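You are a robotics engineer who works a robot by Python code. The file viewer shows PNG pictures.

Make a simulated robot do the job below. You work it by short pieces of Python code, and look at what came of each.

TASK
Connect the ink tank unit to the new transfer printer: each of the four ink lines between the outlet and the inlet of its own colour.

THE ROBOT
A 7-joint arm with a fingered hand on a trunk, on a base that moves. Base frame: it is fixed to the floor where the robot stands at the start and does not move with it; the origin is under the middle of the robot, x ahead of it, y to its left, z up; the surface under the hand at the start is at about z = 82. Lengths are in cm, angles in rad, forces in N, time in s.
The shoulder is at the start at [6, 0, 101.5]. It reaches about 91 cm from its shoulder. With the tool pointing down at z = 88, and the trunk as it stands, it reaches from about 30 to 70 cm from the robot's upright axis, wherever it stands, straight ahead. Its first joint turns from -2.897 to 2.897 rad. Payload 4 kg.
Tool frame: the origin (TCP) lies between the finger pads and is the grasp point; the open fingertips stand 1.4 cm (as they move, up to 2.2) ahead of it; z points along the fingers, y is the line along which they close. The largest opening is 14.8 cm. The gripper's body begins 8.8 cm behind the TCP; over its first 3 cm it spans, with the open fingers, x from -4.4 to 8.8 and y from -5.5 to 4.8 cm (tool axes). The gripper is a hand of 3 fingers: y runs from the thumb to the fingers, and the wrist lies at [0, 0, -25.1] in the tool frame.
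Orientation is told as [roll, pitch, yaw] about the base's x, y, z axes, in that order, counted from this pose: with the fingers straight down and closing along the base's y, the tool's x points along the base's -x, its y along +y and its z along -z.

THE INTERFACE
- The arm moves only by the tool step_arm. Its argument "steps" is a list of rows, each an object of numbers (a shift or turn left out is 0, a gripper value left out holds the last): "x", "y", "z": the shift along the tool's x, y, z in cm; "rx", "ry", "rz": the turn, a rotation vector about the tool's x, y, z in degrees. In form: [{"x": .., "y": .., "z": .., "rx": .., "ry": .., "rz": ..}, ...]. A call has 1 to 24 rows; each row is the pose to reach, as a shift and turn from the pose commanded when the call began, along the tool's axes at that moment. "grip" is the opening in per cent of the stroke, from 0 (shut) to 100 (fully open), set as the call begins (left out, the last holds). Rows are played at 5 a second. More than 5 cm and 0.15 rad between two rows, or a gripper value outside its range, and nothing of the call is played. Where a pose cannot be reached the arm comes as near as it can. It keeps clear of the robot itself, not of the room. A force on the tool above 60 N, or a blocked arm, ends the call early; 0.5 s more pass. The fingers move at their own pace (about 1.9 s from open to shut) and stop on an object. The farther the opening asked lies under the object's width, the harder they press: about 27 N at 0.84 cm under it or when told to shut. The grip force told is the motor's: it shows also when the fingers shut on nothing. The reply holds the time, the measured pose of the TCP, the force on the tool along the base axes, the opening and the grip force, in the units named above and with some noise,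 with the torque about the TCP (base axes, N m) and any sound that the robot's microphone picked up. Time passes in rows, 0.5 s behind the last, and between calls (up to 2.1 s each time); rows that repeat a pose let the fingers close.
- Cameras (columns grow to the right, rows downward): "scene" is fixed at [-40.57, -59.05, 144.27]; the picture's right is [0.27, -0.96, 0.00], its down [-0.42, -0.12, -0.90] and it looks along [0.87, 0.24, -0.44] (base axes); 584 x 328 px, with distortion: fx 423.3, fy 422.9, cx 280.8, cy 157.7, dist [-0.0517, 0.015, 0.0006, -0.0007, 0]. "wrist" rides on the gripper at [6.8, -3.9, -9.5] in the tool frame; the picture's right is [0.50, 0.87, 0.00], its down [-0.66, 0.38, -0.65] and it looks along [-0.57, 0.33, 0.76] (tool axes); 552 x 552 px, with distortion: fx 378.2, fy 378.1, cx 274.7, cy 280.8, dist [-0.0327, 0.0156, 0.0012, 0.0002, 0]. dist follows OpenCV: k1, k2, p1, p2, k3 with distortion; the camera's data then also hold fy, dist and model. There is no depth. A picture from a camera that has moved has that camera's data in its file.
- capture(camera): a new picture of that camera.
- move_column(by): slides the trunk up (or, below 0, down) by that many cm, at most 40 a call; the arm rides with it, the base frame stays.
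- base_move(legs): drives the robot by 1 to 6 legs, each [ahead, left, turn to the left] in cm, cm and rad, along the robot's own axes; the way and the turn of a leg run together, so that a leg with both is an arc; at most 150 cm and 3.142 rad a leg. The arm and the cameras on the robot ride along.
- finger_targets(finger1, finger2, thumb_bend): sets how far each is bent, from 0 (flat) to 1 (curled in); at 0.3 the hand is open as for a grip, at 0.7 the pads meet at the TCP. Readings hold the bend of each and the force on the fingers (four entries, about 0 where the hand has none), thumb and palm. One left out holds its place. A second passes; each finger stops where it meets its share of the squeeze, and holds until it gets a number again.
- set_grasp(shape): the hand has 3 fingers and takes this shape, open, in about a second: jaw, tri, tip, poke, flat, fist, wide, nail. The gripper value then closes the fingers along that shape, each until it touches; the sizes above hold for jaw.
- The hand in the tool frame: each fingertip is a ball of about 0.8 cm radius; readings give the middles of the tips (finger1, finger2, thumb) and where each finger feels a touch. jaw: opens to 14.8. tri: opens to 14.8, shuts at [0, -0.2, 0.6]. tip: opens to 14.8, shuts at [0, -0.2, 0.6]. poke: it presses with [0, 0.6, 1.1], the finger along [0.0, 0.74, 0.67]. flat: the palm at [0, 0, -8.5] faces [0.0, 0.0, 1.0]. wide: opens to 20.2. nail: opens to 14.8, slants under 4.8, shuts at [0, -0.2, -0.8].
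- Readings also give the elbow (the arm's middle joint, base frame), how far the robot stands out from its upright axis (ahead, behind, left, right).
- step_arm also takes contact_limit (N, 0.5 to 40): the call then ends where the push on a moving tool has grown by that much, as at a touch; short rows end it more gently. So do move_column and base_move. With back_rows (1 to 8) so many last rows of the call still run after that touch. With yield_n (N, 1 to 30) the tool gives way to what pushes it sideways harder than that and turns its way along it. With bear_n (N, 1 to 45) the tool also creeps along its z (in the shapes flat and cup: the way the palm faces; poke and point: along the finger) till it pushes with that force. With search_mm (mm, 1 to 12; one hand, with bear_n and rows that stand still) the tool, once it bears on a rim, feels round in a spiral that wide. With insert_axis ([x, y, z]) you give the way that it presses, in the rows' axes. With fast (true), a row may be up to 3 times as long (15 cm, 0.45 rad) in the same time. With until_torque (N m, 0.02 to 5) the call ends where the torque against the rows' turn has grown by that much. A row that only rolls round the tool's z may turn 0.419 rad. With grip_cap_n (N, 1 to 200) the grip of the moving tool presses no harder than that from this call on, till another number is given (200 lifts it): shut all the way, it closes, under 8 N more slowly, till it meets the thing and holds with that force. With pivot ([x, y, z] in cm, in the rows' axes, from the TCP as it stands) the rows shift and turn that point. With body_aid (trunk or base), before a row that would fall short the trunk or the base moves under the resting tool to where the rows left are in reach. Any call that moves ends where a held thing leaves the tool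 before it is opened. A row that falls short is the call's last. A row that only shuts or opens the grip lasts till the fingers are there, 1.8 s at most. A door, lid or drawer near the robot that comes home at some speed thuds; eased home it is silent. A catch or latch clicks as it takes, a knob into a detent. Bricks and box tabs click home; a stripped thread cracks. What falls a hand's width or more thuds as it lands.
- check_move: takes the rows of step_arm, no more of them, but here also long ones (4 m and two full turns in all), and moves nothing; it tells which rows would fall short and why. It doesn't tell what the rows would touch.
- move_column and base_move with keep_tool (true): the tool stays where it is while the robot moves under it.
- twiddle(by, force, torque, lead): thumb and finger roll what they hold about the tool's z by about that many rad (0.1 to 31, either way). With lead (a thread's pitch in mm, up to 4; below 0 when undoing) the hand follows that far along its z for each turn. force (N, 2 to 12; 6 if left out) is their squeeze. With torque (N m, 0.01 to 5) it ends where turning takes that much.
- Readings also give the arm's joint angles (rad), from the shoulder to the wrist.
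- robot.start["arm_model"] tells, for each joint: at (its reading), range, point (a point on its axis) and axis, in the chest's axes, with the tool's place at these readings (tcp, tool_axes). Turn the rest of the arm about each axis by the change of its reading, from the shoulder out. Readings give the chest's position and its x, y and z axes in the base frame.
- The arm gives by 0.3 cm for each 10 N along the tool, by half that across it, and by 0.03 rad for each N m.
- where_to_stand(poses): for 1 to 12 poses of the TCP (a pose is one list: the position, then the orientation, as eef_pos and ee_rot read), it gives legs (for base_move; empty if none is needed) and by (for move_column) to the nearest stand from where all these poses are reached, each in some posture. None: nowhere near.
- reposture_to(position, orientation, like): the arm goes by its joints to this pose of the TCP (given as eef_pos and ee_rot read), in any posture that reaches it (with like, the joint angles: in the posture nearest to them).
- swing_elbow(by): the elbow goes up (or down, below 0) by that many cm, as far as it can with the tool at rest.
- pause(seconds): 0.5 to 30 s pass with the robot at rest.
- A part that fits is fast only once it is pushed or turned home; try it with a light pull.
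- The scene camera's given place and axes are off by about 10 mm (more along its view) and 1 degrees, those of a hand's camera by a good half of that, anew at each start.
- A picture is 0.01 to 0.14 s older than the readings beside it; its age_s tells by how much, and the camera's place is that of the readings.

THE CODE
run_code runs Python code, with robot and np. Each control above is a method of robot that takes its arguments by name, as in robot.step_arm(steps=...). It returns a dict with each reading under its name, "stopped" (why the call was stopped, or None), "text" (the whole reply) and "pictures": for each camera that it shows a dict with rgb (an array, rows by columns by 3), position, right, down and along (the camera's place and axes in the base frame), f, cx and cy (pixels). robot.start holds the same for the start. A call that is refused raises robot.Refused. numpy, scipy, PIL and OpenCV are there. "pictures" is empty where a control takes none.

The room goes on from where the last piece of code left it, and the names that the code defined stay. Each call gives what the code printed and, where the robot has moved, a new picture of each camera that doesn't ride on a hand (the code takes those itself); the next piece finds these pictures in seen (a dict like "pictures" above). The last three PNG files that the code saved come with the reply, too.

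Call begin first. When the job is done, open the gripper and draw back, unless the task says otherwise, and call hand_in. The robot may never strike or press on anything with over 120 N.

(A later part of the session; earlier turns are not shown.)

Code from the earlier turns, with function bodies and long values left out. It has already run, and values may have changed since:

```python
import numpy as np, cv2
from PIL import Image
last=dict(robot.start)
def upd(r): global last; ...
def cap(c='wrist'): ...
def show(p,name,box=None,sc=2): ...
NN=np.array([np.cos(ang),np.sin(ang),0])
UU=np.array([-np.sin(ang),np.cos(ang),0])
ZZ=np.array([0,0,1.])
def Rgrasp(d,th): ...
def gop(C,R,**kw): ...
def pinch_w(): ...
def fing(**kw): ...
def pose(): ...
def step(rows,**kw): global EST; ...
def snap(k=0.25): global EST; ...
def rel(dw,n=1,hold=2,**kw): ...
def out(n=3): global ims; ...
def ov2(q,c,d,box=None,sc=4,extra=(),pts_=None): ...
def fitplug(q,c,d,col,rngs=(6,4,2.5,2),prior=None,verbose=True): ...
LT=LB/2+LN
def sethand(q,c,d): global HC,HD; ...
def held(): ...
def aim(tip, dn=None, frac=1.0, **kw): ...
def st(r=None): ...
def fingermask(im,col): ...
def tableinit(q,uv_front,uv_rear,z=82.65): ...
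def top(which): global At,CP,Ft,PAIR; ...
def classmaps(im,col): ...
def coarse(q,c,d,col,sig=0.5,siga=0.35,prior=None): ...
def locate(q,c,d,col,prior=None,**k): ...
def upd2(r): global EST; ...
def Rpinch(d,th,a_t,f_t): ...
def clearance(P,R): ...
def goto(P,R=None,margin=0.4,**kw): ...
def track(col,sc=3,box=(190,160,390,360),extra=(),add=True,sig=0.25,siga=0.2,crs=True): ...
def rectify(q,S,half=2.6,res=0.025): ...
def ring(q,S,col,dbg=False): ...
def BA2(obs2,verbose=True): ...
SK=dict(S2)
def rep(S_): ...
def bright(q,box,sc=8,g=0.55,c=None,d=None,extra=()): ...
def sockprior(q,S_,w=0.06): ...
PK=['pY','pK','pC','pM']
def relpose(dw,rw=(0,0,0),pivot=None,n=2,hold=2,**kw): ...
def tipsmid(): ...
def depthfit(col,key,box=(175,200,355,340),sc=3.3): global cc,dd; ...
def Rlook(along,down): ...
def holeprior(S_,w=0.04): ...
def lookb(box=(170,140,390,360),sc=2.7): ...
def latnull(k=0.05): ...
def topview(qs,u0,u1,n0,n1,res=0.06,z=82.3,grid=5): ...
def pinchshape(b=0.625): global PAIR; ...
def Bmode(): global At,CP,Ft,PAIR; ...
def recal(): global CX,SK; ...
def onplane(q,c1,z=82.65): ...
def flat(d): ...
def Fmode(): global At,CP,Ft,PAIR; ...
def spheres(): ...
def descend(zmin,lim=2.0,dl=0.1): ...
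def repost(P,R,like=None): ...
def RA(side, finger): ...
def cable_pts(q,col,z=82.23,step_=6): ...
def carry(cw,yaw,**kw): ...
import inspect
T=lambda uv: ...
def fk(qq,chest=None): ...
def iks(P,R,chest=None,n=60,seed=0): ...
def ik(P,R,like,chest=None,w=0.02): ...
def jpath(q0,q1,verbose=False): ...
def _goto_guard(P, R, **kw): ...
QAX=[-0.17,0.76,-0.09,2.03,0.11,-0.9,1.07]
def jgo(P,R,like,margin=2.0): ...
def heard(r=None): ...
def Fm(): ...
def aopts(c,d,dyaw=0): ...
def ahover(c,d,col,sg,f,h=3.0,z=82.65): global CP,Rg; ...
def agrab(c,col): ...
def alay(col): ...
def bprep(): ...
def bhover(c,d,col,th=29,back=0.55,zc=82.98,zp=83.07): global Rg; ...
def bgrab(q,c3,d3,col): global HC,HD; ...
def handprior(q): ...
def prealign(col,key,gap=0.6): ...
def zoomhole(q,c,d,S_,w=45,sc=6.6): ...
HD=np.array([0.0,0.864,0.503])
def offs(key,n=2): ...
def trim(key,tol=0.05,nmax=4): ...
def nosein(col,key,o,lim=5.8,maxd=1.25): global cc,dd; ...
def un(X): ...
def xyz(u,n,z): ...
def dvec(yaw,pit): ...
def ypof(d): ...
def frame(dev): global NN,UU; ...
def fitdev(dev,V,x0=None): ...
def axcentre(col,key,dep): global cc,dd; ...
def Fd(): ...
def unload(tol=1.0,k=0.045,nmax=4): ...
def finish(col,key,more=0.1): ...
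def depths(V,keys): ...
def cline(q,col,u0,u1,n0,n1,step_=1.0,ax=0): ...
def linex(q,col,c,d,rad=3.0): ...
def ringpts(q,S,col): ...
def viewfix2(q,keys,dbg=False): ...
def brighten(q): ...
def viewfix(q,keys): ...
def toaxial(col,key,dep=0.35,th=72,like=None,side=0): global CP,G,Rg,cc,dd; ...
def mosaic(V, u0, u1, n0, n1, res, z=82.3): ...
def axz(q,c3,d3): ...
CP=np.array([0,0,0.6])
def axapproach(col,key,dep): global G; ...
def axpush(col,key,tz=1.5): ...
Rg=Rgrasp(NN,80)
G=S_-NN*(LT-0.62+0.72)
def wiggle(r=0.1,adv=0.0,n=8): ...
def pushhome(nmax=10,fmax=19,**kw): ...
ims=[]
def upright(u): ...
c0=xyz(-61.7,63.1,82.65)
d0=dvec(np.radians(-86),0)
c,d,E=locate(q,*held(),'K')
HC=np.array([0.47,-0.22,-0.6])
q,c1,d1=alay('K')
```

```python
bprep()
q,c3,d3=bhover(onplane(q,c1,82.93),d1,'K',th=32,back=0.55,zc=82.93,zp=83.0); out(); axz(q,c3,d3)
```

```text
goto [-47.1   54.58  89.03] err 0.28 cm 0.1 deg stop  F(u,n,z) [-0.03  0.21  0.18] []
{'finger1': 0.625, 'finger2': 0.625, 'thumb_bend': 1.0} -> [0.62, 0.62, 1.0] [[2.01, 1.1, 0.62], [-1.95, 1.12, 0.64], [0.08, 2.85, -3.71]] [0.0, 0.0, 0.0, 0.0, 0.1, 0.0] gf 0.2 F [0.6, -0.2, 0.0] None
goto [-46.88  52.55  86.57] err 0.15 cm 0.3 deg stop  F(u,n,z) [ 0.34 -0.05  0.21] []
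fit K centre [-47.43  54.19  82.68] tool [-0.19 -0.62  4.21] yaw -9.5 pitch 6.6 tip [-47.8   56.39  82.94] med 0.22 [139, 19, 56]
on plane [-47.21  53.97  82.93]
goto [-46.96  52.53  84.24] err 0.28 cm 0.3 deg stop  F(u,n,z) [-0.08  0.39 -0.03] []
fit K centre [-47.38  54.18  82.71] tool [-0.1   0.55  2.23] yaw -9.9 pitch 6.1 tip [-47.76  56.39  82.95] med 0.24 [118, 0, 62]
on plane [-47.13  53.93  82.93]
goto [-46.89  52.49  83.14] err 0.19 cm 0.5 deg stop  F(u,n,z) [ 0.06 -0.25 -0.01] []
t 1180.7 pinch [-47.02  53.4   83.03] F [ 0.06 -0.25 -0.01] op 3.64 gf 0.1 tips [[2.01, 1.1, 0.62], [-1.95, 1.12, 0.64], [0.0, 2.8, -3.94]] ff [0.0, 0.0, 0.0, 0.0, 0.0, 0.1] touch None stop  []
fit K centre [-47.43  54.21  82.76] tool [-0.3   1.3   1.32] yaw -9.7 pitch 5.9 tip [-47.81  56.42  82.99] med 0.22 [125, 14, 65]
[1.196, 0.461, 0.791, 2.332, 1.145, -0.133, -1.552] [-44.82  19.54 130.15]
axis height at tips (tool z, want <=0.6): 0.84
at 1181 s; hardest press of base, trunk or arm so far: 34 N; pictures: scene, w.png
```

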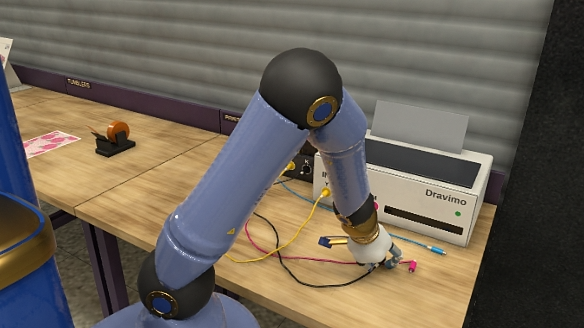

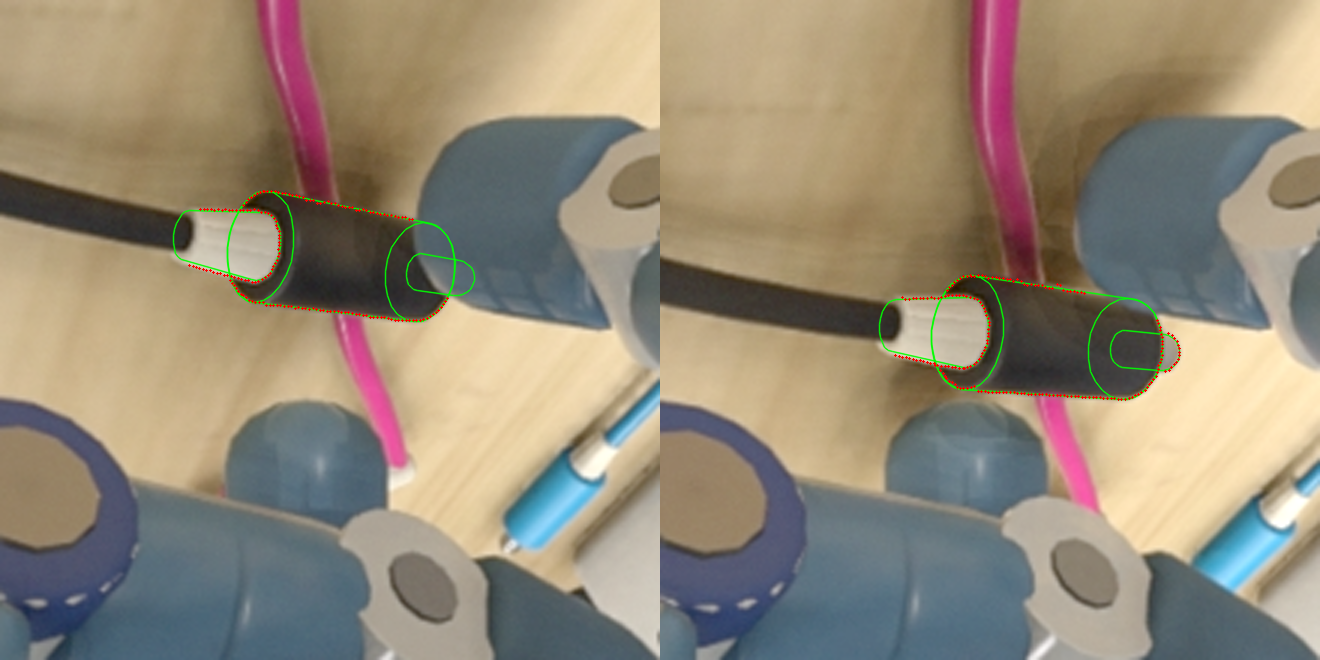

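```python
rel(-ZZ*0.06-pose()[1][:,0]*0.08,contact_limit=2)
bgrab(q,c3,d3,'K')
upd(robot.pause(seconds=2)); st(); q,c,d=track('K',crs=False); print(HC,HD); out(); print(last['joint angles'])
```

```text
{'finger1': 0.73, 'finger2': 0.73} -> [0.68, 0.67, 1.0] [[1.15, 0.37, 0.66], [-1.23, 0.47, 0.61], [-0.01, 2.75, -3.83]] [10.9, 11.3, 0.0, 0.0, 0.1, 0.0] gf 11.4 F [1.9, -0.3, 7.9] None
t 1183.5 pinch [-47.07  53.39  82.96] F [1.1  2.25 8.29] op 3.73 gf 10.7 tips [[1.15, 0.37, 0.66], [-1.23, 0.47, 0.61], [0.0, 2.76, -3.9]] ff [10.6, 11.4, 0.0, 0.0, 0.0, 0.1] touch [[0.81, 0.39, 0.9], [-0.85, 0.35, 1.05], None] stop  []
t 1185.2 pinch [-47.02  53.39  84.42] F [-0.19 -0.1   0.11] op 3.8 gf 6.9 tips [[1.15, 0.25, 0.57], [-1.13, 0.26, 0.66], [0.0, 2.76, -3.9]] ff [7.1, 7.1, 0.0, 0.0, 0.1, 0.0] touch [[0.62, 0.28, 0.5], [-0.72, 0.21, 0.7], None] stop  []
fit K centre [-47.01  53.41  84.17] tool [0.02 0.57 0.8 ] yaw -4.5 pitch 5.2 tip [-47.18  55.65  84.37] med 0.25 [57, 9, 65]
[0.02 0.57 0.8 ] [0.09 0.89 0.45]
t 1187.2 pinch [-47.03  53.41  84.4 ] F [-0.04 -0.04  0.02] op 3.8 gf 7.2 tips [[1.15, 0.25, 0.57], [-1.13, 0.26, 0.66], [0.0, 2.76, -3.9]] ff [7.0, 7.2, 0.1, 0.1, 0.1, 0.0] touch [[0.6, 0.25, 0.52], [-0.71, 0.18, 0.75], None] stop  []
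fit K centre [-47.01  53.42  84.15] tool [0.02 0.57 0.8 ] yaw -4.5 pitch 5.2 tip [-47.19  55.66  84.35] med 0.25 [54, 11, 65]
[0.02 0.57 0.8 ] [0.09 0.89 0.45]
[1.119, 0.384, 0.696, 2.33, 1.222, -0.061, -1.585]
at 1187 s; hardest press of base, trunk or arm so far: 34 N; pictures: scene, w.png
```

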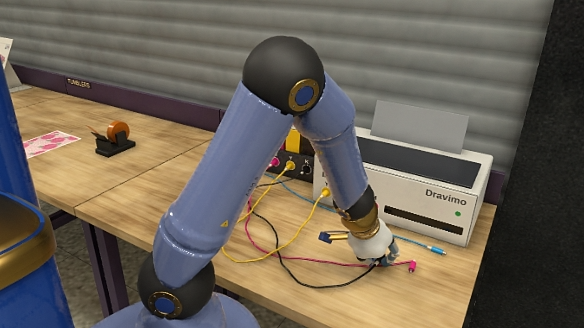

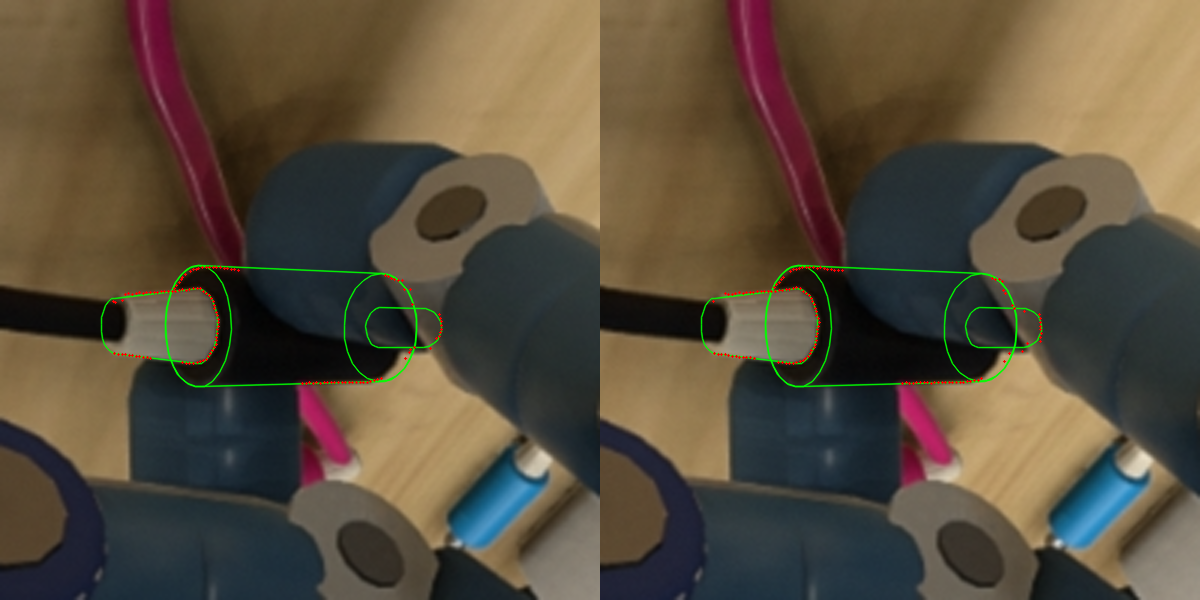

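```python
HC=np.array([-0.01,0.5,0.78]); HD=np.array([0,0.865,0.5]); HD/=np.linalg.norm(HD)
q,c,d=track('K',crs=False); print(HC,HD)
frame('p'); S_=SK['pK']
goto(pose()[0]+ZZ*3.5+NN*1); print(last['joint angles'],un(np.array(last['elbow'])))
goto(pose()[0]+NN*5+UU*3); print(last['joint angles'],un(np.array(last['elbow'])))
q,c,d=track('K',crs=False); print(HC,HD); out()
```

```text
fit K centre [-47.02  53.33  84.12] tool [-0.01  0.47  0.76] yaw -8.6 pitch 1.7 tip [-47.36  55.55  84.19] med 0.24 [46, 6, 64]
[-0.01  0.47  0.76] [0.02 0.86 0.5 ]
goto [-46.87  53.54  88.01] err 0.21 cm 0.2 deg stop  F(u,n,z) [ 0.01 -0.52  0.25] []
[0.572, 0.236, 0.099, 2.276, 0.976, 0.171, -1.236] [-35.5   20.94 133.25]
goto [-43.85  58.49  87.98] err 0.25 cm 0.1 deg stop  F(u,n,z) [ 0.16  0.42 -0.26] []
[0.26, 0.312, -0.101, 2.157, 0.785, 0.176, -0.911] [-33.41  23.68 132.27]
fit K centre [-44.05  59.32  87.55] tool [0.01 0.53 0.8 ] yaw -6.2 pitch 4.4 tip [-44.3   61.55  87.72] med 0.18 [50, 4, 64]
[0.01 0.53 0.8 ] [0.06 0.89 0.46]
at 1189 s; hardest press of base, trunk or arm so far: 34 N; pictures: scene, w.png
```

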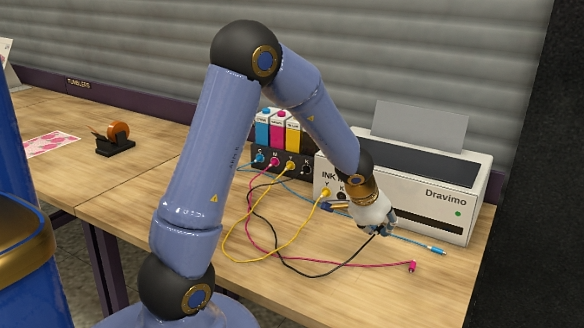

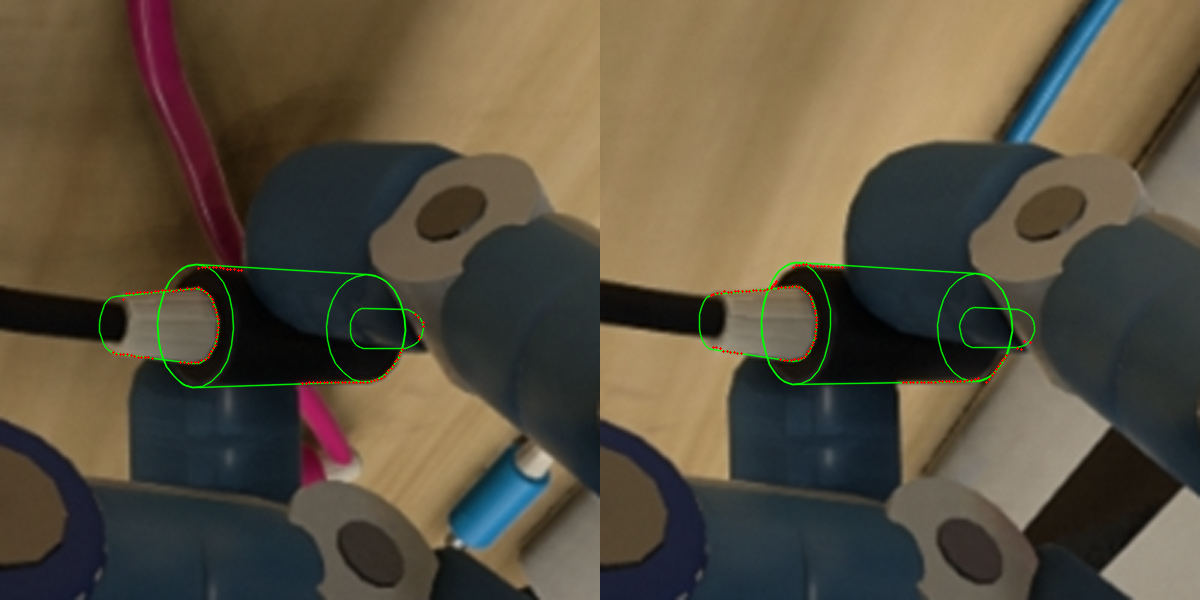

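```python
HC=np.array([0,0.5,0.78]); HD=np.array([0.03,0.875,0.483]); HD/=np.linalg.norm(HD)
def bnose(col,key):
    S_=SK[key]
    aim(S_-NN*4.5+ZZ*0.5-UU*3); aim(S_-NN*2.5); print(last['joint angles'])
    hc,hd=HC.copy(),HD.copy()
    q=snap(); c,d,E=fitplug(q,*held(),col,rngs=(3,2,2),prior=handprior(q)); print(q['R'].T@d)
    ims.append(cv2.resize(ov2(brighten(q),*held(),(175,200,355,340),3.3),(594,462)))
    aim(S_-NN*0.65,margin=0.1)
    q,o=trim(key); viewfix2(q,PK,True)
    c=q['P']+q['R']@HC; d=q['R']@HD; ims.append(cv2.resize(zoomhole(q,c,d,S_,w=45,sc=5.14),(462,462)))
    print(clearance(*pose()))
    nosein(col,key,o); st(); print(clearance(*pose()))
    for i in range(4):
        rel(-NN*0.12,n=1,hold=3); print(Fd())
        if Fd()[1]>1.2: break
    Image.fromarray(np.hstack(ims)).save('w.png'); ims.clear()
bnose('K','pK')
```

```text
goto [-32.71  62.49  87.4 ] err 0.26 cm 0.5 deg stop  F(u,n,z) [ 0.33 -0.   -0.25] []
goto [-29.69  64.46  86.9 ] err 0.24 cm 0.4 deg stop  F(u,n,z) [-0.07  0.45 -0.01] []
[-0.311, 0.447, -0.374, 1.981, 0.543, 0.267, -0.447]
fit K centre [-29.66  65.22  86.51] tool [-0.    0.46  0.77] yaw 0.5 pitch -0.8 tip [-29.64  67.47  86.48] med 0.20 [38, 4, 53]
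[0.03 0.87 0.49]
goto [-29.67  66.31  86.9 ] err 0.17 cm 0.3 deg stop  F(u,n,z) [ 0.14  0.07 -0.44] []
   e [-0.06  0.   -0.08] tip-socket [ 0.1  -0.66  0.13]
   e [-0.11  0.   -0.04] tip-socket [ 0.12 -0.67 -0.01]
   e [-0.11  0.   -0.04] tip-socket [ 0.07 -0.67 -0.01]
   e [-0.11  0.   -0.04] tip-socket [ 0.07 -0.67 -0.01]
[('pY', 51), ('pK', 22), ('pC', 11), ('pM', 3)]
(np.float64(1.875130282079155), 'f1dj-printer')
push stopped in row 16: the force on the tool changed by as much as was asked; the commanded pose now lies on the row's line, as far along as the tool got [-0.92 -2.44 -0.4 ] moved 1.28 []
  depth 0.11 yaw -0.3 pitch 0.4 fix [-0.03  0.    0.02] F [-0.22 -0.77  0.17] ff [7.9, 8.4] tips [[1.1, -0.05, 0.49], [-1.27, 0.08, 0.64]] touch [[0.46, 0.03, 0.46], [-0.69, -0.01, 0.64], None] None []
t 1199.1 pinch [-29.76  68.34  86.58] F [-0.22 -0.77  0.17] op 3.83 gf 8.0 tips [[1.1, -0.05, 0.49], [-1.27, 0.08, 0.64], [-0.07, 2.78, -3.8]] ff [7.9, 8.4, 0.0, 0.0, 0.1, 0.1] touch [[0.46, 0.03, 0.46], [-0.69, -0.01, 0.64], None] stop  []
(np.float64(0.8278027692041405), 'f2dj-printer')
[0.22 0.23 0.59]
[-0.11  0.75  0.46]
[0.32 0.35 0.03]
[ 0.19  0.33 -0.01]
at 1203 s; hardest press of base, trunk or arm so far: 34 N; pictures: scene, w.png
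```

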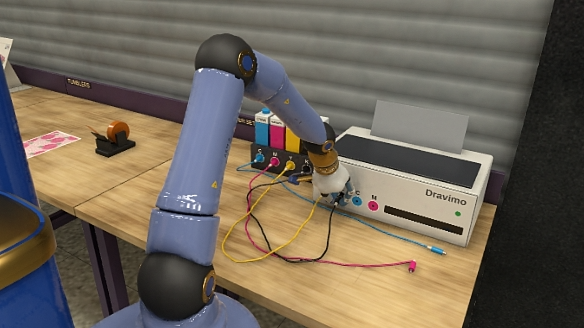

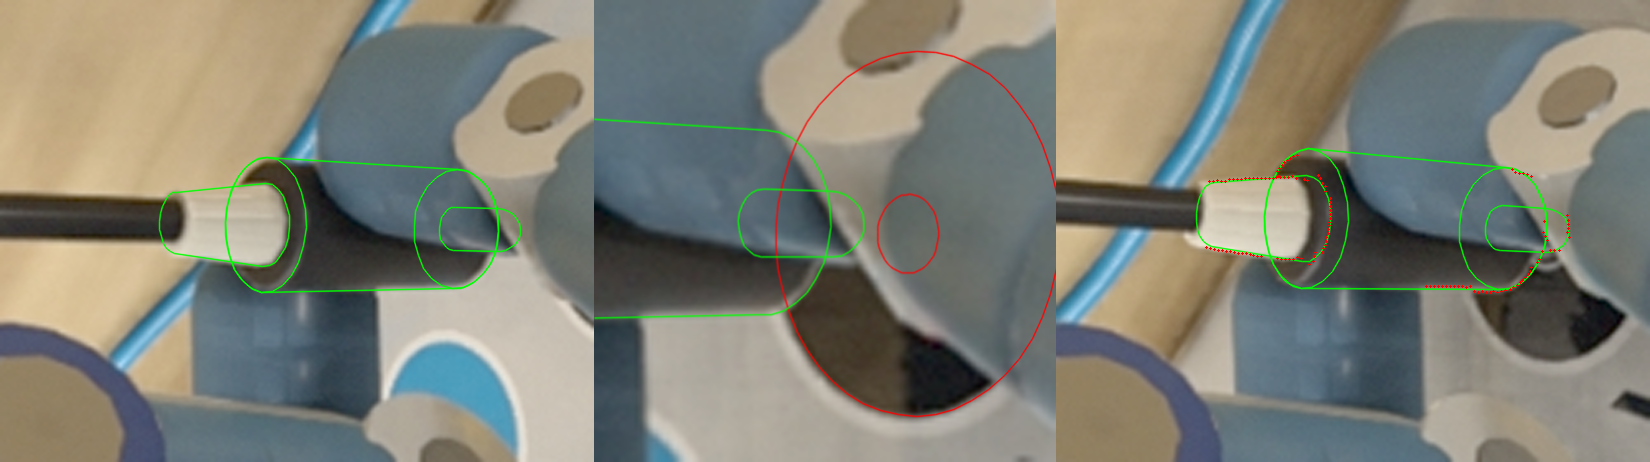

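```python
rel(-NN*0.4); st()
q=snap(); c,d=held(); c,d,E=fitplug(q,c-0.2*d,d,'K',rngs=(5,3,2,2),prior=handprior(q)); print(q['R'].T@d)
ims.append(ov2(brighten(q),c,d,(175,200,355,340),3.3,pts_=E))
dl=(c-q['P']-q['R']@HC)@(q['R']@HD); print('slip',dl); HC=HC+HD*dl
q,o=offs('pK',2)
rel(-UU*(o@UU+0.08)-ZZ*(o[2]-0.04))
q,o=offs('pK',1)
c=q['P']+q['R']@HC; d=q['R']@HD; ims.append(cv2.resize(zoomhole(q,c,d,S_,w=45,sc=5.14),(462,462)))
nosein('K','pK',o); st(); print(clearance(*pose()))
for i in range(4):
    rel(-NN*0.12,n=1,hold=3); print(Fd())
    if Fd()[1]>1.2: break
Image.fromarray(np.hstack(ims)).save('w.png'); ims.clear()
```

```text
t 1203.8 pinch [-29.74  67.51  86.57] F [ 0.29 -0.03 -0.75] op 3.8 gf 7.8 tips [[1.11, 0.15, 0.61], [-1.21, 0.26, 0.68], [0.05, 2.74, -3.91]] ff [7.9, 7.9, 0.1, 0.1, 0.1, 0.1] touch [[0.5, 0.22, 0.4], [-0.69, 0.16, 0.71], None] stop  []
fit K centre [-29.75  67.42  86.3 ] tool [0.02 0.46 0.79] yaw 9.0 pitch 6.3 tip [-29.4   69.63  86.55] med 0.24 [54, 5, 64]
[0.17 0.91 0.38]
slip -0.0247139092957695
   e [-0.09  0.    0.03] tip-socket [-0.01 -0.34 -0.15]
   e [-0.11  0.    0.05] tip-socket [-0.01 -0.33 -0.15]
   e [-0.06  0.    0.01] tip-socket [-0.09 -0.37  0.07]
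push stopped in row 15: the force on the tool changed by as much as was asked; the commanded pose now lies on the row's line, as far along as the tool got [-0.05 -2.69 -0.3 ] moved 1.01 []
  depth 0.16 yaw 2.1 pitch -2.4 fix [-0.01  0.   -0.01] F [ 0.16 -1.27 -0.71] ff [8.1, 8.1] tips [[1.16, -0.06, 0.52], [-1.17, 0.15, 0.57]] touch [[0.48, -0.05, 0.49], [-0.71, -0.03, 0.63], None] None []
t 1208.8 pinch [-29.85  68.39  86.76] F [ 0.16 -1.27 -0.71] op 3.84 gf 8.4 tips [[1.16, -0.06, 0.52], [-1.17, 0.15, 0.57], [0.03, 2.79, -3.96]] ff [8.1, 8.1, 0.0, 0.0, 0.0, 0.0] touch [[0.48, -0.05, 0.49], [-0.71, -0.03, 0.63], None] stop  []
(np.float64(0.7825779434824369), 'f1dj-printer')
[-0.42 -0.6  -0.11]
[-0.05  0.27  0.07]
[-0.1   1.98 -0.3 ]
at 1212 s; hardest press of base, trunk or arm so far: 34 N; pictures: scene, w.png
```

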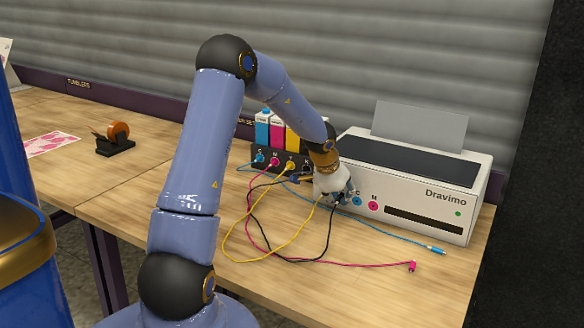

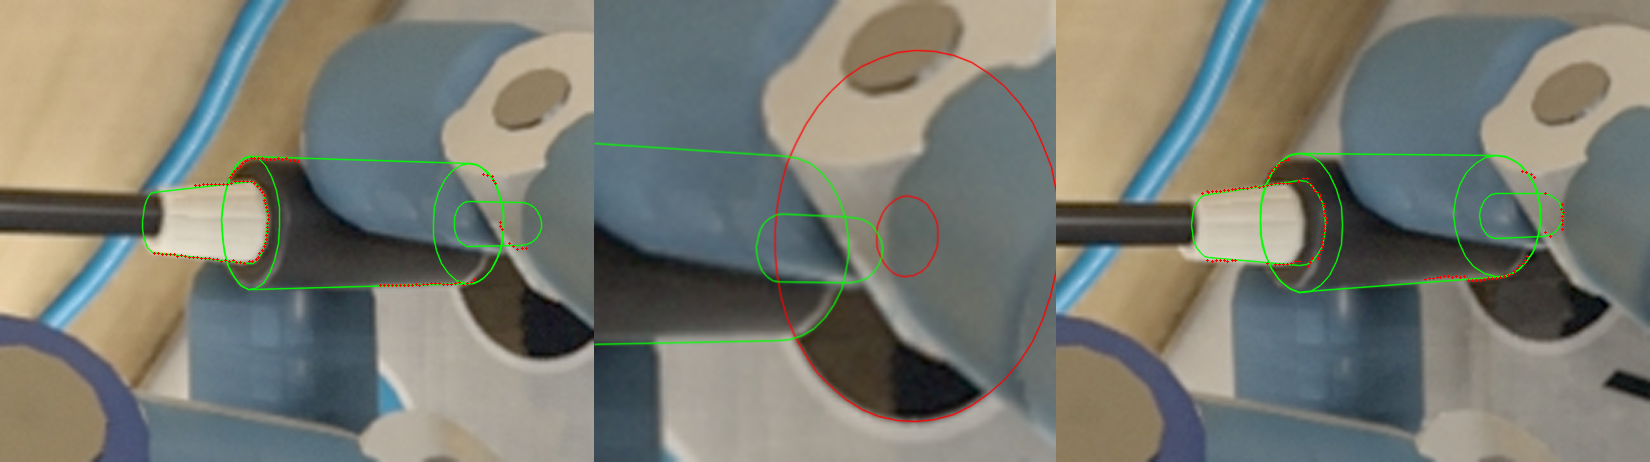

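```python
r=rel(NN*1.05,n=5,hold=0); print(un(np.array(r['ft_force'])),heard())
rel(-NN*0.6,n=1,hold=2); print(Fd(),clearance(*pose()))
fing(finger1=0.655,finger2=0.655)
cc,dd=S_-NN*(LT-0.3),NN.copy()
dep=depthfit('K','pK'); print(clearance(*pose())); out()
```

```text
[-0.48 -8.09 -0.8 ] []
[ 0.14 -0.95 -0.15] (np.float64(0.6946996849674321), 'f2dj-printer')
{'finger1': 0.655, 'finger2': 0.655} -> [0.65, 0.65, 1.0] [[1.61, 0.83, 0.61], [-1.43, 0.81, 0.66], [-0.03, 2.86, -3.88]] [0.1, 0.1, 0.0, 0.0, 0.0, 0.0] gf 0.1 F [-0.9, -0.3, 1.0] None
  depth 0.33 yaw 0.0 pitch -3.2 fix [-0.  0. -0.] F [ 0.08 -0.22 -0.23] ff [0.1, 0.1] tips [[1.61, 0.83, 0.61], [-1.43, 0.81, 0.66]] touch None None []
(np.float64(0.27786137795682464), 'f1dj-printer')
at 1215 s; hardest press of base, trunk or arm so far: 34 N; pictures: scene, w.png
```

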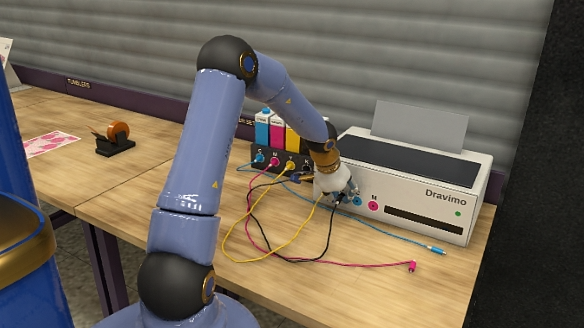

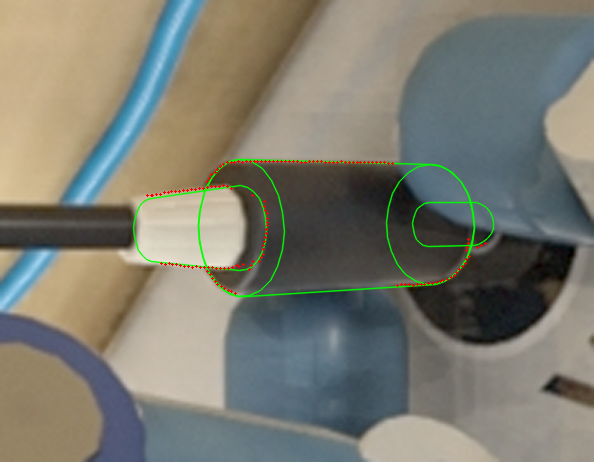

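```python
def axready(col,key,dep):
    global G,CP,Rg
    S_=SK[key]
    rel(-NN*0.8,n=2,hold=1); fing(finger1=0.64,finger2=0.64)
    goto(pose()[0]-NN*1.0+ZZ*2.5); goto(pose()[0]-NN*4+ZZ*5)
    step([{}]*8,grip=17,grip_cap_n=200)
    top('f1'); CP=np.array([0,0,0.6]); G=S_-NN*(LT-dep+0.72)
    R72=Rgrasp(NN,72); Rg=Rgrasp(NN,80)
    jgo(G-5*NN+8*ZZ-R72@CP,R72,QAX)
    gop(G-3*NN+5.5*ZZ,Rg)
    gop(G-0.5*NN+2.5*ZZ,Rg,margin=-0.5)
    q=snap(); ims.append(ov2(brighten(q),None,None,(80,50,430,400),2))
    gop(G,Rg,contact_limit=1.5,margin=-1); st(); print(un(np.array(last['elbow'])),clearance(*pose()))
    o=axcentre(col,key,dep)
    if abs(o@UU)>0.07 or abs(o[2]-0.03)>0.07: rel(-UU*(o@UU)*0.8-ZZ*(o[2]-0.03)*0.8); o=axcentre(col,key,dep)
    return o
o=axready('K','pK',0.35); out()
```

```text
{'finger1': 0.64, 'finger2': 0.64} -> [0.64, 0.64, 0.99] [[1.58, 0.88, 0.62], [-1.68, 0.89, 0.61], [0.0, 2.77, -3.81]] [0.0, 0.1, 0.1, 0.0, 0.0, 0.0] gf 0.3 F [0.1, 0.6, 0.4] None
goto [-29.79  65.82  89.44] err 0.22 cm 0.1 deg stop  F(u,n,z) [ 0.31 -0.04  0.52] []
goto [-29.81  61.82  94.48] err 0.15 cm 0.0 deg stop  F(u,n,z) [ 0.11 -0.42  0.48] []
repost None [-0.079, 0.321, -0.11, 2.517, -0.047, -0.955, 1.098] elbow [-28.58  24.88 132.32]
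goto [-29.72  63.82  92.06] err 0.12 cm 0.3 deg stop  F(u,n,z) [0.09 0.03 0.45] []
goto [-29.7   66.32  89.06] err 0.17 cm 0.2 deg stop  F(u,n,z) [ 0.12  0.5  -0.72] []
goto [-29.69  66.82  86.56] err 0.17 cm 0.3 deg stop  F(u,n,z) [-0.28 -0.48  0.74] []
t 1227.2 pinch [-29.66  67.39  86.45] F [-0.28 -0.48  0.74] op 2.41 gf 0.0 tips [[1.67, 0.97, 0.59], [-1.69, 1.02, 0.61], [-0.04, -2.07, 0.59]] ff [0.0, 0.1, 0.1, 0.0, 0.0, 0.0] touch None stop  []
[-27.46  36.94 122.68] (np.float64(1.440495104000456), 'f1-printer')
fit K centre [-30.19  68.83  86.03] tool [-0.35  0.43  2.11] yaw 4.3 pitch 3.5 tip [-30.02  71.07  86.17] med 0.27 [122, 13, 38]
depth 1.04 [ 0.02 -0.    0.1 ]
pinch rel. socket (left,along,up) [ 0.03 -2.67 -0.09]
fit K centre [-30.16  68.75  86.04] tool [-0.44  0.26  2.07] yaw 2.8 pitch 2.5 tip [-30.05  70.99  86.14] med 0.32 [129, 12, 41]
depth 0.96 [ 0.08 -0.    0.05]
pinch rel. socket (left,along,up) [-0.05 -2.68  0.07]
at 1228 s; hardest press of base, trunk or arm so far: 34 N; pictures: scene
```

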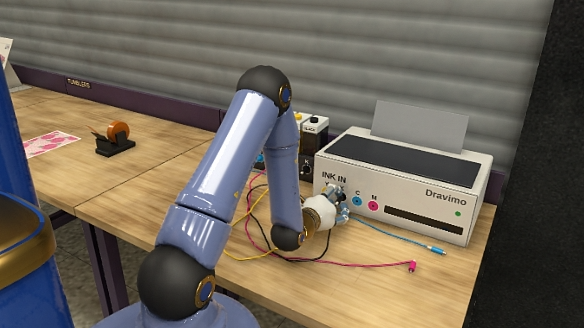

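```python
q,e=viewfix(snap(),PK)
im=ov2(brighten(q),S_-NN*(LT-0.33),NN,(150,120,400,370),3.6)
Image.fromarray(np.hstack([im,ov2(brighten(q),None,None,(150,120,400,370),3.6)])).save('w3.png')
```

```text
at 1228 s; hardest press of base, trunk or arm so far: 34 N; pictures: w3.png
```

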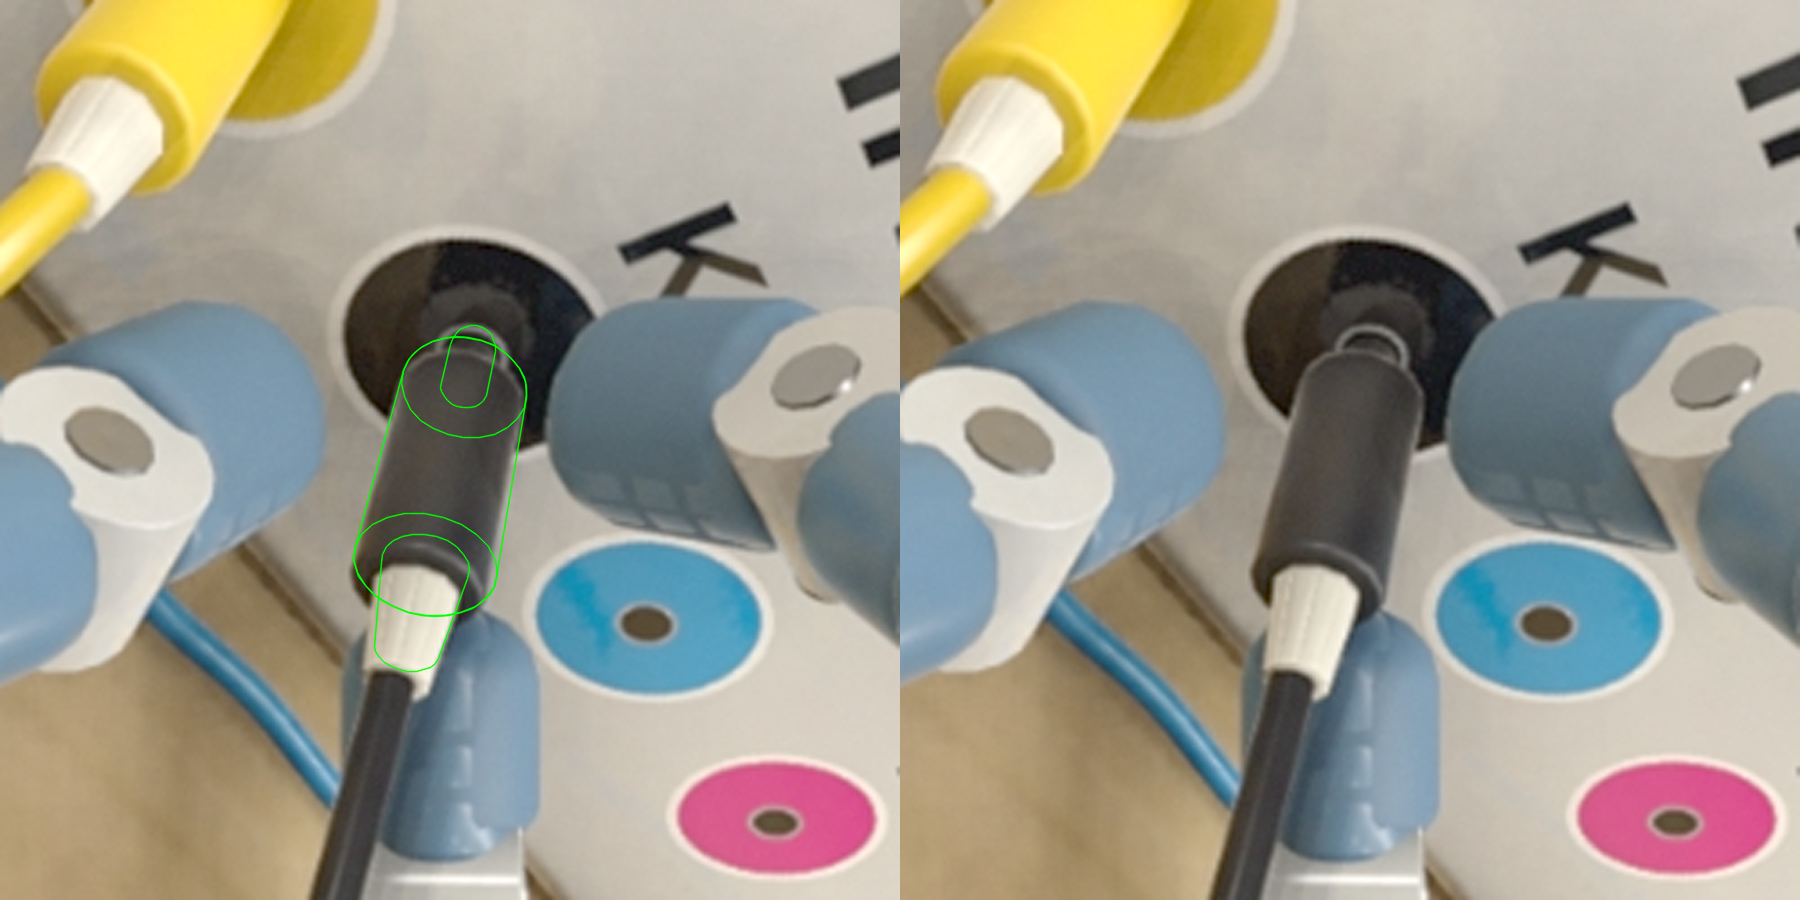

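```python
def axpush(col,key):
    step([{}]*10,grip=0,grip_cap_n=18); st()
    ok=pushhome(nmax=14); print(ok)
    if ok:
        finish(col,key,more=0.2)
        goto(pose()[0]-1.2*NN+0.8*ZZ,margin=-1); goto(pose()[0]-2.3*NN+6*ZZ)
    else:
        unload(); lookb((180,150,380,350),3.5)
    return ok
exec(inspect.getsource(finish).replace('grip=22','grip=17'))
rel(-UU*0.05-NN*0.08)
ok=axpush('K','pK'); out()
```

```text
t 1231.9 pinch [-29.71  67.2   86.55] F [-0.3   0.21  0.42] op 0.75 gf 13.1 tips [[0.87, 0.43, 0.53], [-1.09, 0.6, 0.54], [-0.01, -1.19, 0.6]] ff [11.3, 13.2, 0.0, 0.0, 11.4, 0.0] touch [[0.31, 0.26, 0.67], [-0.57, 0.37, 0.62], [-0.17, -0.69, 0.6]] stop  []
0 n 66.47 [-0.08 -2.7   0.41] [15.8, 17.4, 0.0, 0.1, 16.1, 0.0] []
1 n 66.44 [-0.08 -6.78  0.67] [16.7, 17.6, 0.0, 0.0, 16.4, 0.1] []
2 n 66.60 [-0.08 -7.94  0.52] [16.6, 17.6, 0.0, 0.1, 16.7, 0.0] []
3 n 66.69 [-0.23 -9.78 -0.18] [17.2, 18.0, 0.1, 0.0, 16.9, 0.0] []
4 n 66.78 [ -0.06 -11.79   0.03] [17.8, 18.2, 0.0, 0.0, 17.7, 0.1] []
5 n 66.91 [ 0.05 -9.04 -0.03] [17.7, 17.8, 0.1, 0.0, 17.3, 0.1] ['heard: snap']
True
more [ -0.17 -11.3    0.49] []
   unloaded [-0.4   0.35  0.72]
pull [0.2  2.2  1.27] []
pull [ 0.55  5.2  -0.01] []
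   unloaded [-1.31 -0.74 -0.88]
fit K centre [-29.92  69.09  86.28] tool [-0.24  0.07  1.75] yaw 1.5 pitch 0.0 tip [-29.86  71.34  86.28] med 0.42 [138, 10, 51]
depth 1.31 [ 0.16 -0.    0.09]
goto [-29.6   66.19  87.64] err 0.14 cm 0.1 deg stop  F(u,n,z) [-0.04 -0.28  0.2 ] []
goto [-29.63  63.87  93.66] err 0.27 cm 0.1 deg stop  F(u,n,z) [-0.19 -0.04 -0.31] []
at 1250 s; hardest press of base, trunk or arm so far: 34 N; pictures: scene, w.png
```

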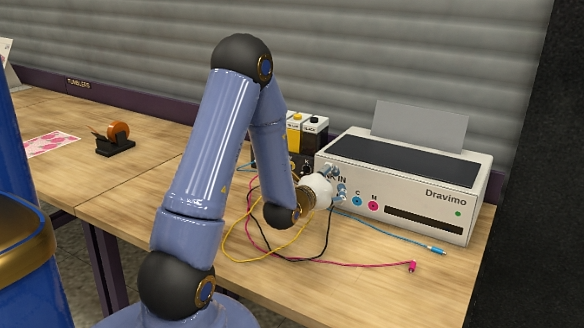

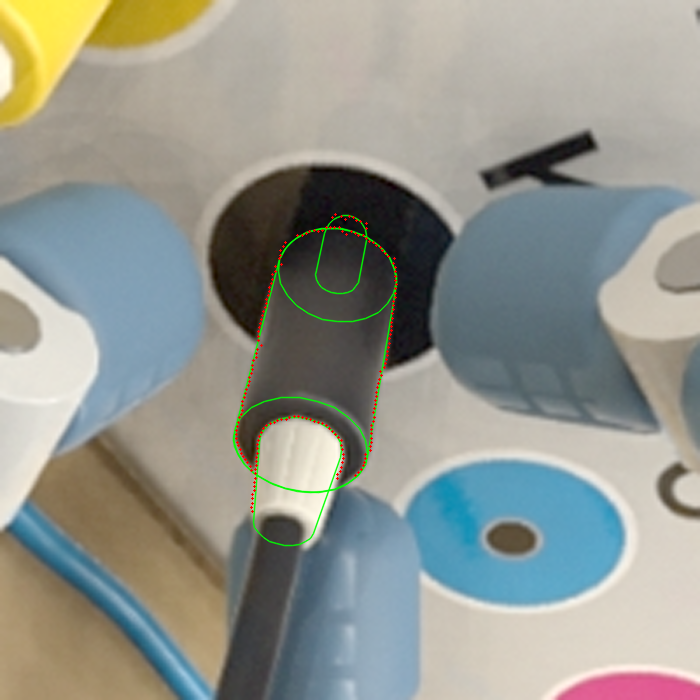

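```python
frame('none')
goto(pose()[0]+ZZ*1.5-UU*5)
upright(-36)
pinchshape(0.685); st()
Rg=Rgrasp(NN,22); tm=np.array([0,np.mean([t[1] for t in last['fingertips'][:2]]),0.6])
goto(xyz(-50,58,94),Rgrasp(NN,10))
goto(xyz(-56.9,64.5,88)-Rg@tm,Rg); print(last['joint angles'],clearance(*pose()))
q=snap(); c1,d1,E=locate(q,xyz(-56.9,65.5,82.65),dvec(np.radians(-92),0),'C'); c1=onplane(q,c1); print(un(c1))
Image.fromarray(ov2(brighten(q),c1,d1,(100,60,450,410),2.5)).save('w.png')
print(clearance(xyz(un(c1)[0],un(c1)[1]+1.8,82.95)-Rg@tm,Rg))
```

```text
goto [-34.67  63.98  95.23] err 0.10 cm 0.1 deg stop  F(u,n,z) [ 0.06 -0.01  0.2 ] []
(np.float64(4.256181134929257), 42, 97, ((np.float64(3.8361811349292565), 'f1-printer'), np.float64(129.9490349004617), np.float64(90.94291953213424)))
repost None [0.016, -0.051, -0.19, 2.143, -0.007, 1.044, -0.194] elbow [-30.32  12.7  135.15]
{'finger1': 0.685, 'finger2': 0.685, 'thumb_bend': 1.0} -> [0.68, 0.68, 1.0] [[1.08, 0.6, 0.6], [-1.09, 0.6, 0.59], [0.03, 2.81, -3.75]] [0.1, 0.1, 0.0, 0.1, 0.0, 0.0] gf 0.1 F [0.3, 0.8, 0.1] None
t 1257.7 pinch [-35.95  42.69  96.32] F [-0.32  0.13  0.02] op 3.68 gf 0.1 tips [[1.08, 0.6, 0.6], [-1.09, 0.6, 0.59], [0.0, 2.81, -3.96]] ff [0.0, 0.0, 0.0, 0.1, 0.1, 0.1] touch None stop  []
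goto [-50.  58.  94.] err 0.25 cm 0.4 deg stop  F(u,n,z) [-0.43  0.56  0.06] []
goto [-56.9   63.72  88.33] err 0.26 cm 0.2 deg stop  F(u,n,z) [-0.3   0.62 -0.43] []
[0.414, 0.637, -0.222, 1.531, 0.518, 0.717, -0.913] (np.float64(4.265036507770617), 'f1dj-printer')
fit C centre [-56.94  65.57  82.36] tool [ 0.09 -0.56  6.18] yaw -94.2 pitch 1.7 tip [-59.18  65.4   82.43] med 0.22 [135, 24, 50]
[-56.79  65.38  82.65]
(np.float64(1.6465748934990785), 'f1dj-printer')
at 1261 s; hardest press of base, trunk or arm so far: 34 N; pictures: scene, w.png
```

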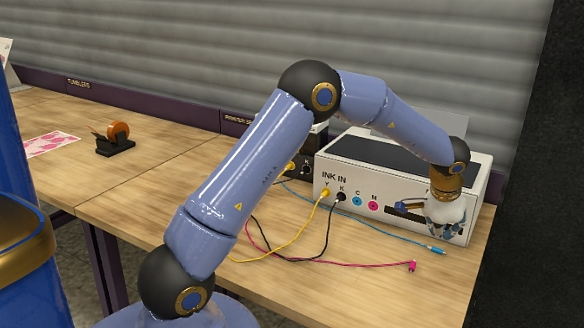

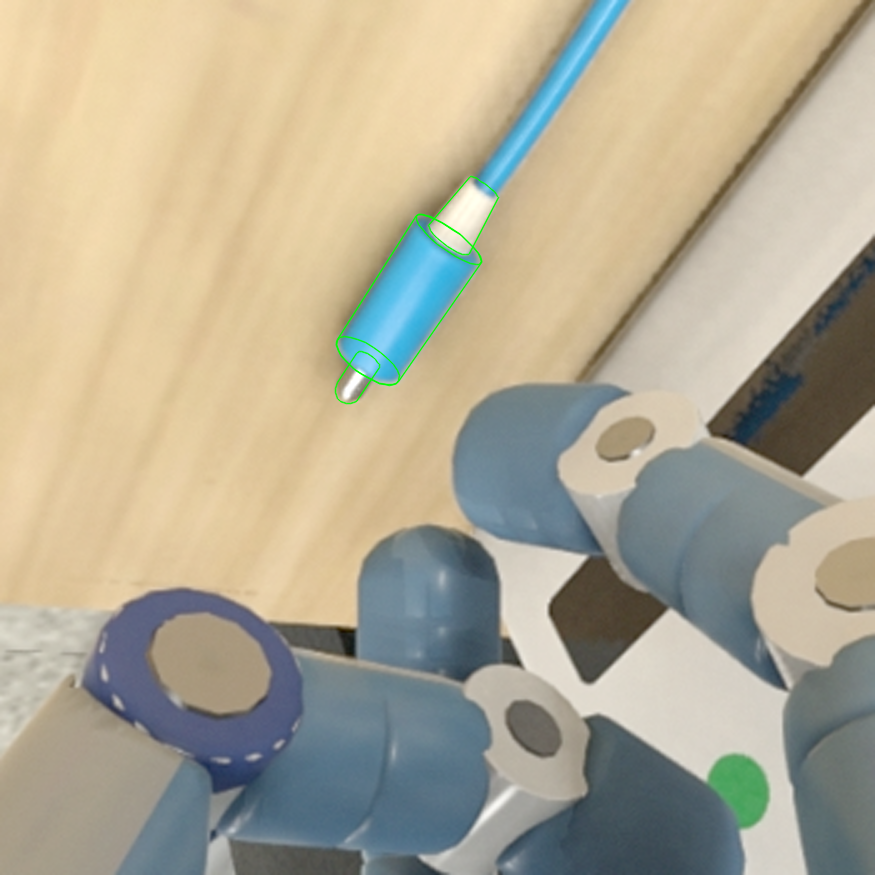

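```python
goto(xyz(-56.7,67.3,85.5)-Rg@tm,Rg); goto(xyz(-56.7,67.3,83.6)-Rg@tm,Rg)
r=rel(-ZZ*1.0,n=10,hold=1,contact_limit=1.5); st(); print(un(tipsmid()))
rel(ZZ*0.15)
r=rel(-NN*4.0,n=10,hold=1,contact_limit=4); st()
rel(NN*0.4+ZZ*0.1); rel(ZZ*4,n=2)
q=snap(); c1,d1,E=locate(q,xyz(-56.7,61.8,82.65),dvec(np.radians(-100),0),'C'); c1=onplane(q,c1); print(un(c1))
Image.fromarray(ov2(brighten(q),c1,d1,(60,20,450,410),2.2)).save('w.png')
```

```text
goto [-56.7   66.52  85.83] err 0.17 cm 0.2 deg stop  F(u,n,z) [-0.2   0.14 -0.22] []
goto [-56.7   66.52  83.93] err 0.12 cm 0.2 deg stop  F(u,n,z) [ 0.14 -0.24 -0.2 ] []
t 1265.5 pinch [-56.62  67.53  82.94] F [-0.15 -0.16  0.5 ] op 3.57 gf 0.3 tips [[1.08, 0.6, 0.6], [-1.03, 0.6, 0.47], [-0.12, 2.79, -3.95]] ff [0.4, 0.0, 0.1, 0.0, 0.0, 0.1] touch [[1.18, 0.13, 1.44], None, None] stop stopped in row 8: the force on the tool changed by as much as was aske []
[-56.6   67.41  82.97]
t 1269.3 pinch [-56.6   63.56  83.13] F [-1.09 -0.52 -0.8 ] op 3.61 gf 0.2 tips [[0.95, 0.62, 0.65], [-0.97, 0.61, 0.59], [-0.12, 2.79, -3.95]] ff [0.0, 0.0, 0.0, 0.0, 0.0, 0.0] touch None stop  []
fit C centre [-56.24  61.98  82.51] tool [ 0.42 -2.81  4.28] yaw -106.3 pitch 1.6 tip [-58.4   61.35  82.57] med 0.24 [156, 31, 62]
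[-56.16  61.91  82.65]
at 1272 s; hardest press of base, trunk or arm so far: 34 N; pictures: scene, w.png
```

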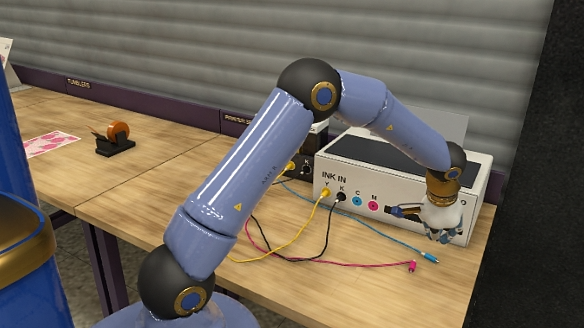

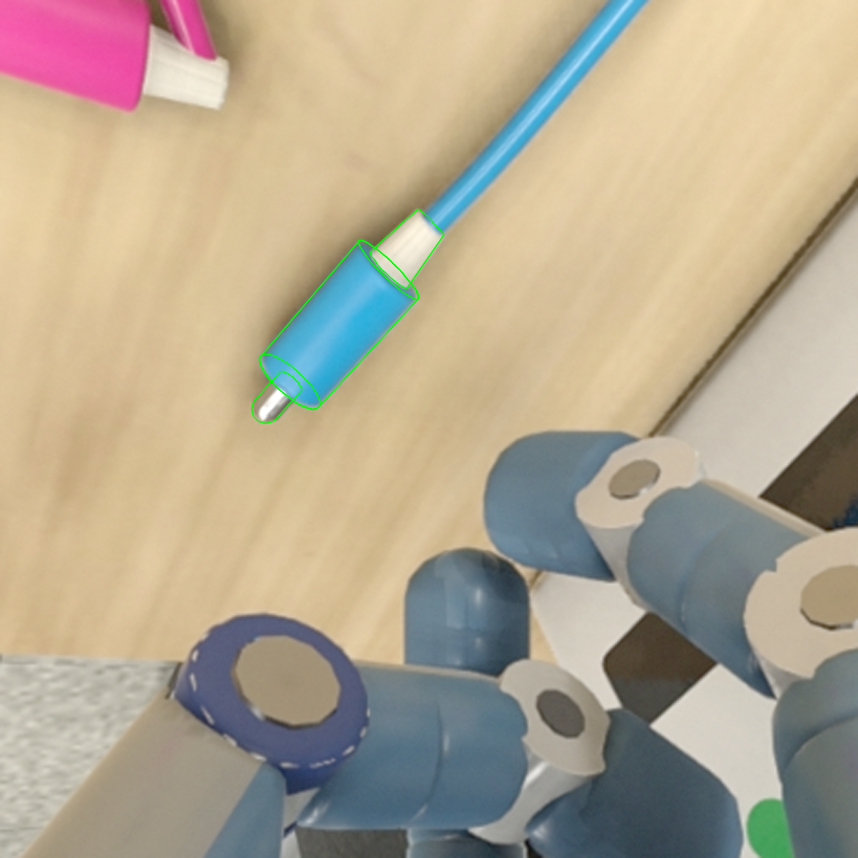

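```python
goto(pose()[0]+ZZ*4-NN*8,Rgrasp(NN,5))
upd(robot.set_grasp(shape='nail')); step([{}]*8,grip=17,grip_cap_n=200)
c0=c1.copy(); d0=dvec(np.radians(-100),0)
gop(xyz(-56,58,89),RA(np.cross(ZZ,d0),'f1'))
q,c1,d1=ahover(c0,d0,'C',1,'f1',3.0); print(clearance(*pose()))
q,c1,d1=ahover(c1,d0,'C',1,'f1',1.6); print(clearance(*pose()))
out(); print(last['joint angles'])
```

```text
goto [-56.65  55.    91.52] err 0.17 cm 0.1 deg stop  F(u,n,z) [ 0.02 -0.61  0.14] []
goto [-55.34  57.76  89.6 ] err 0.08 cm 0.3 deg stop  F(u,n,z) [-0.11  0.21  0.01] []
goto [-56.08  61.42  84.85] err 0.23 cm 0.2 deg stop  F(u,n,z) [-0.12  0.59  0.03] []
fit C centre [-56.07  61.89  82.63] tool [0.44 0.25 2.15] yaw -105.8 pitch -1.0 tip [-58.23  61.28  82.59] med 0.17 [117, 2, 68]
on plane [-56.06  61.9   82.65]
(np.float64(1.0983828536265379), 'cam-printer')
goto [-55.97  61.4   83.45] err 0.09 cm 0.2 deg stop  F(u,n,z) [-0.15  0.13 -0.21] []
fit C centre [-56.06  61.88  82.55] tool [0.42 0.24 0.92] yaw -105.8 pitch -0.9 tip [-58.23  61.26  82.52] med 0.19 [112, 13, 78]
on plane [-56.    61.92  82.65]
(np.float64(1.0795751622016554), 'cam-printer')
[0.173, 0.895, -0.56, 1.264, 0.48, 1.11, 0.456]
at 1284 s; hardest press of base, trunk or arm so far: 34 N; pictures: scene, w.png
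```

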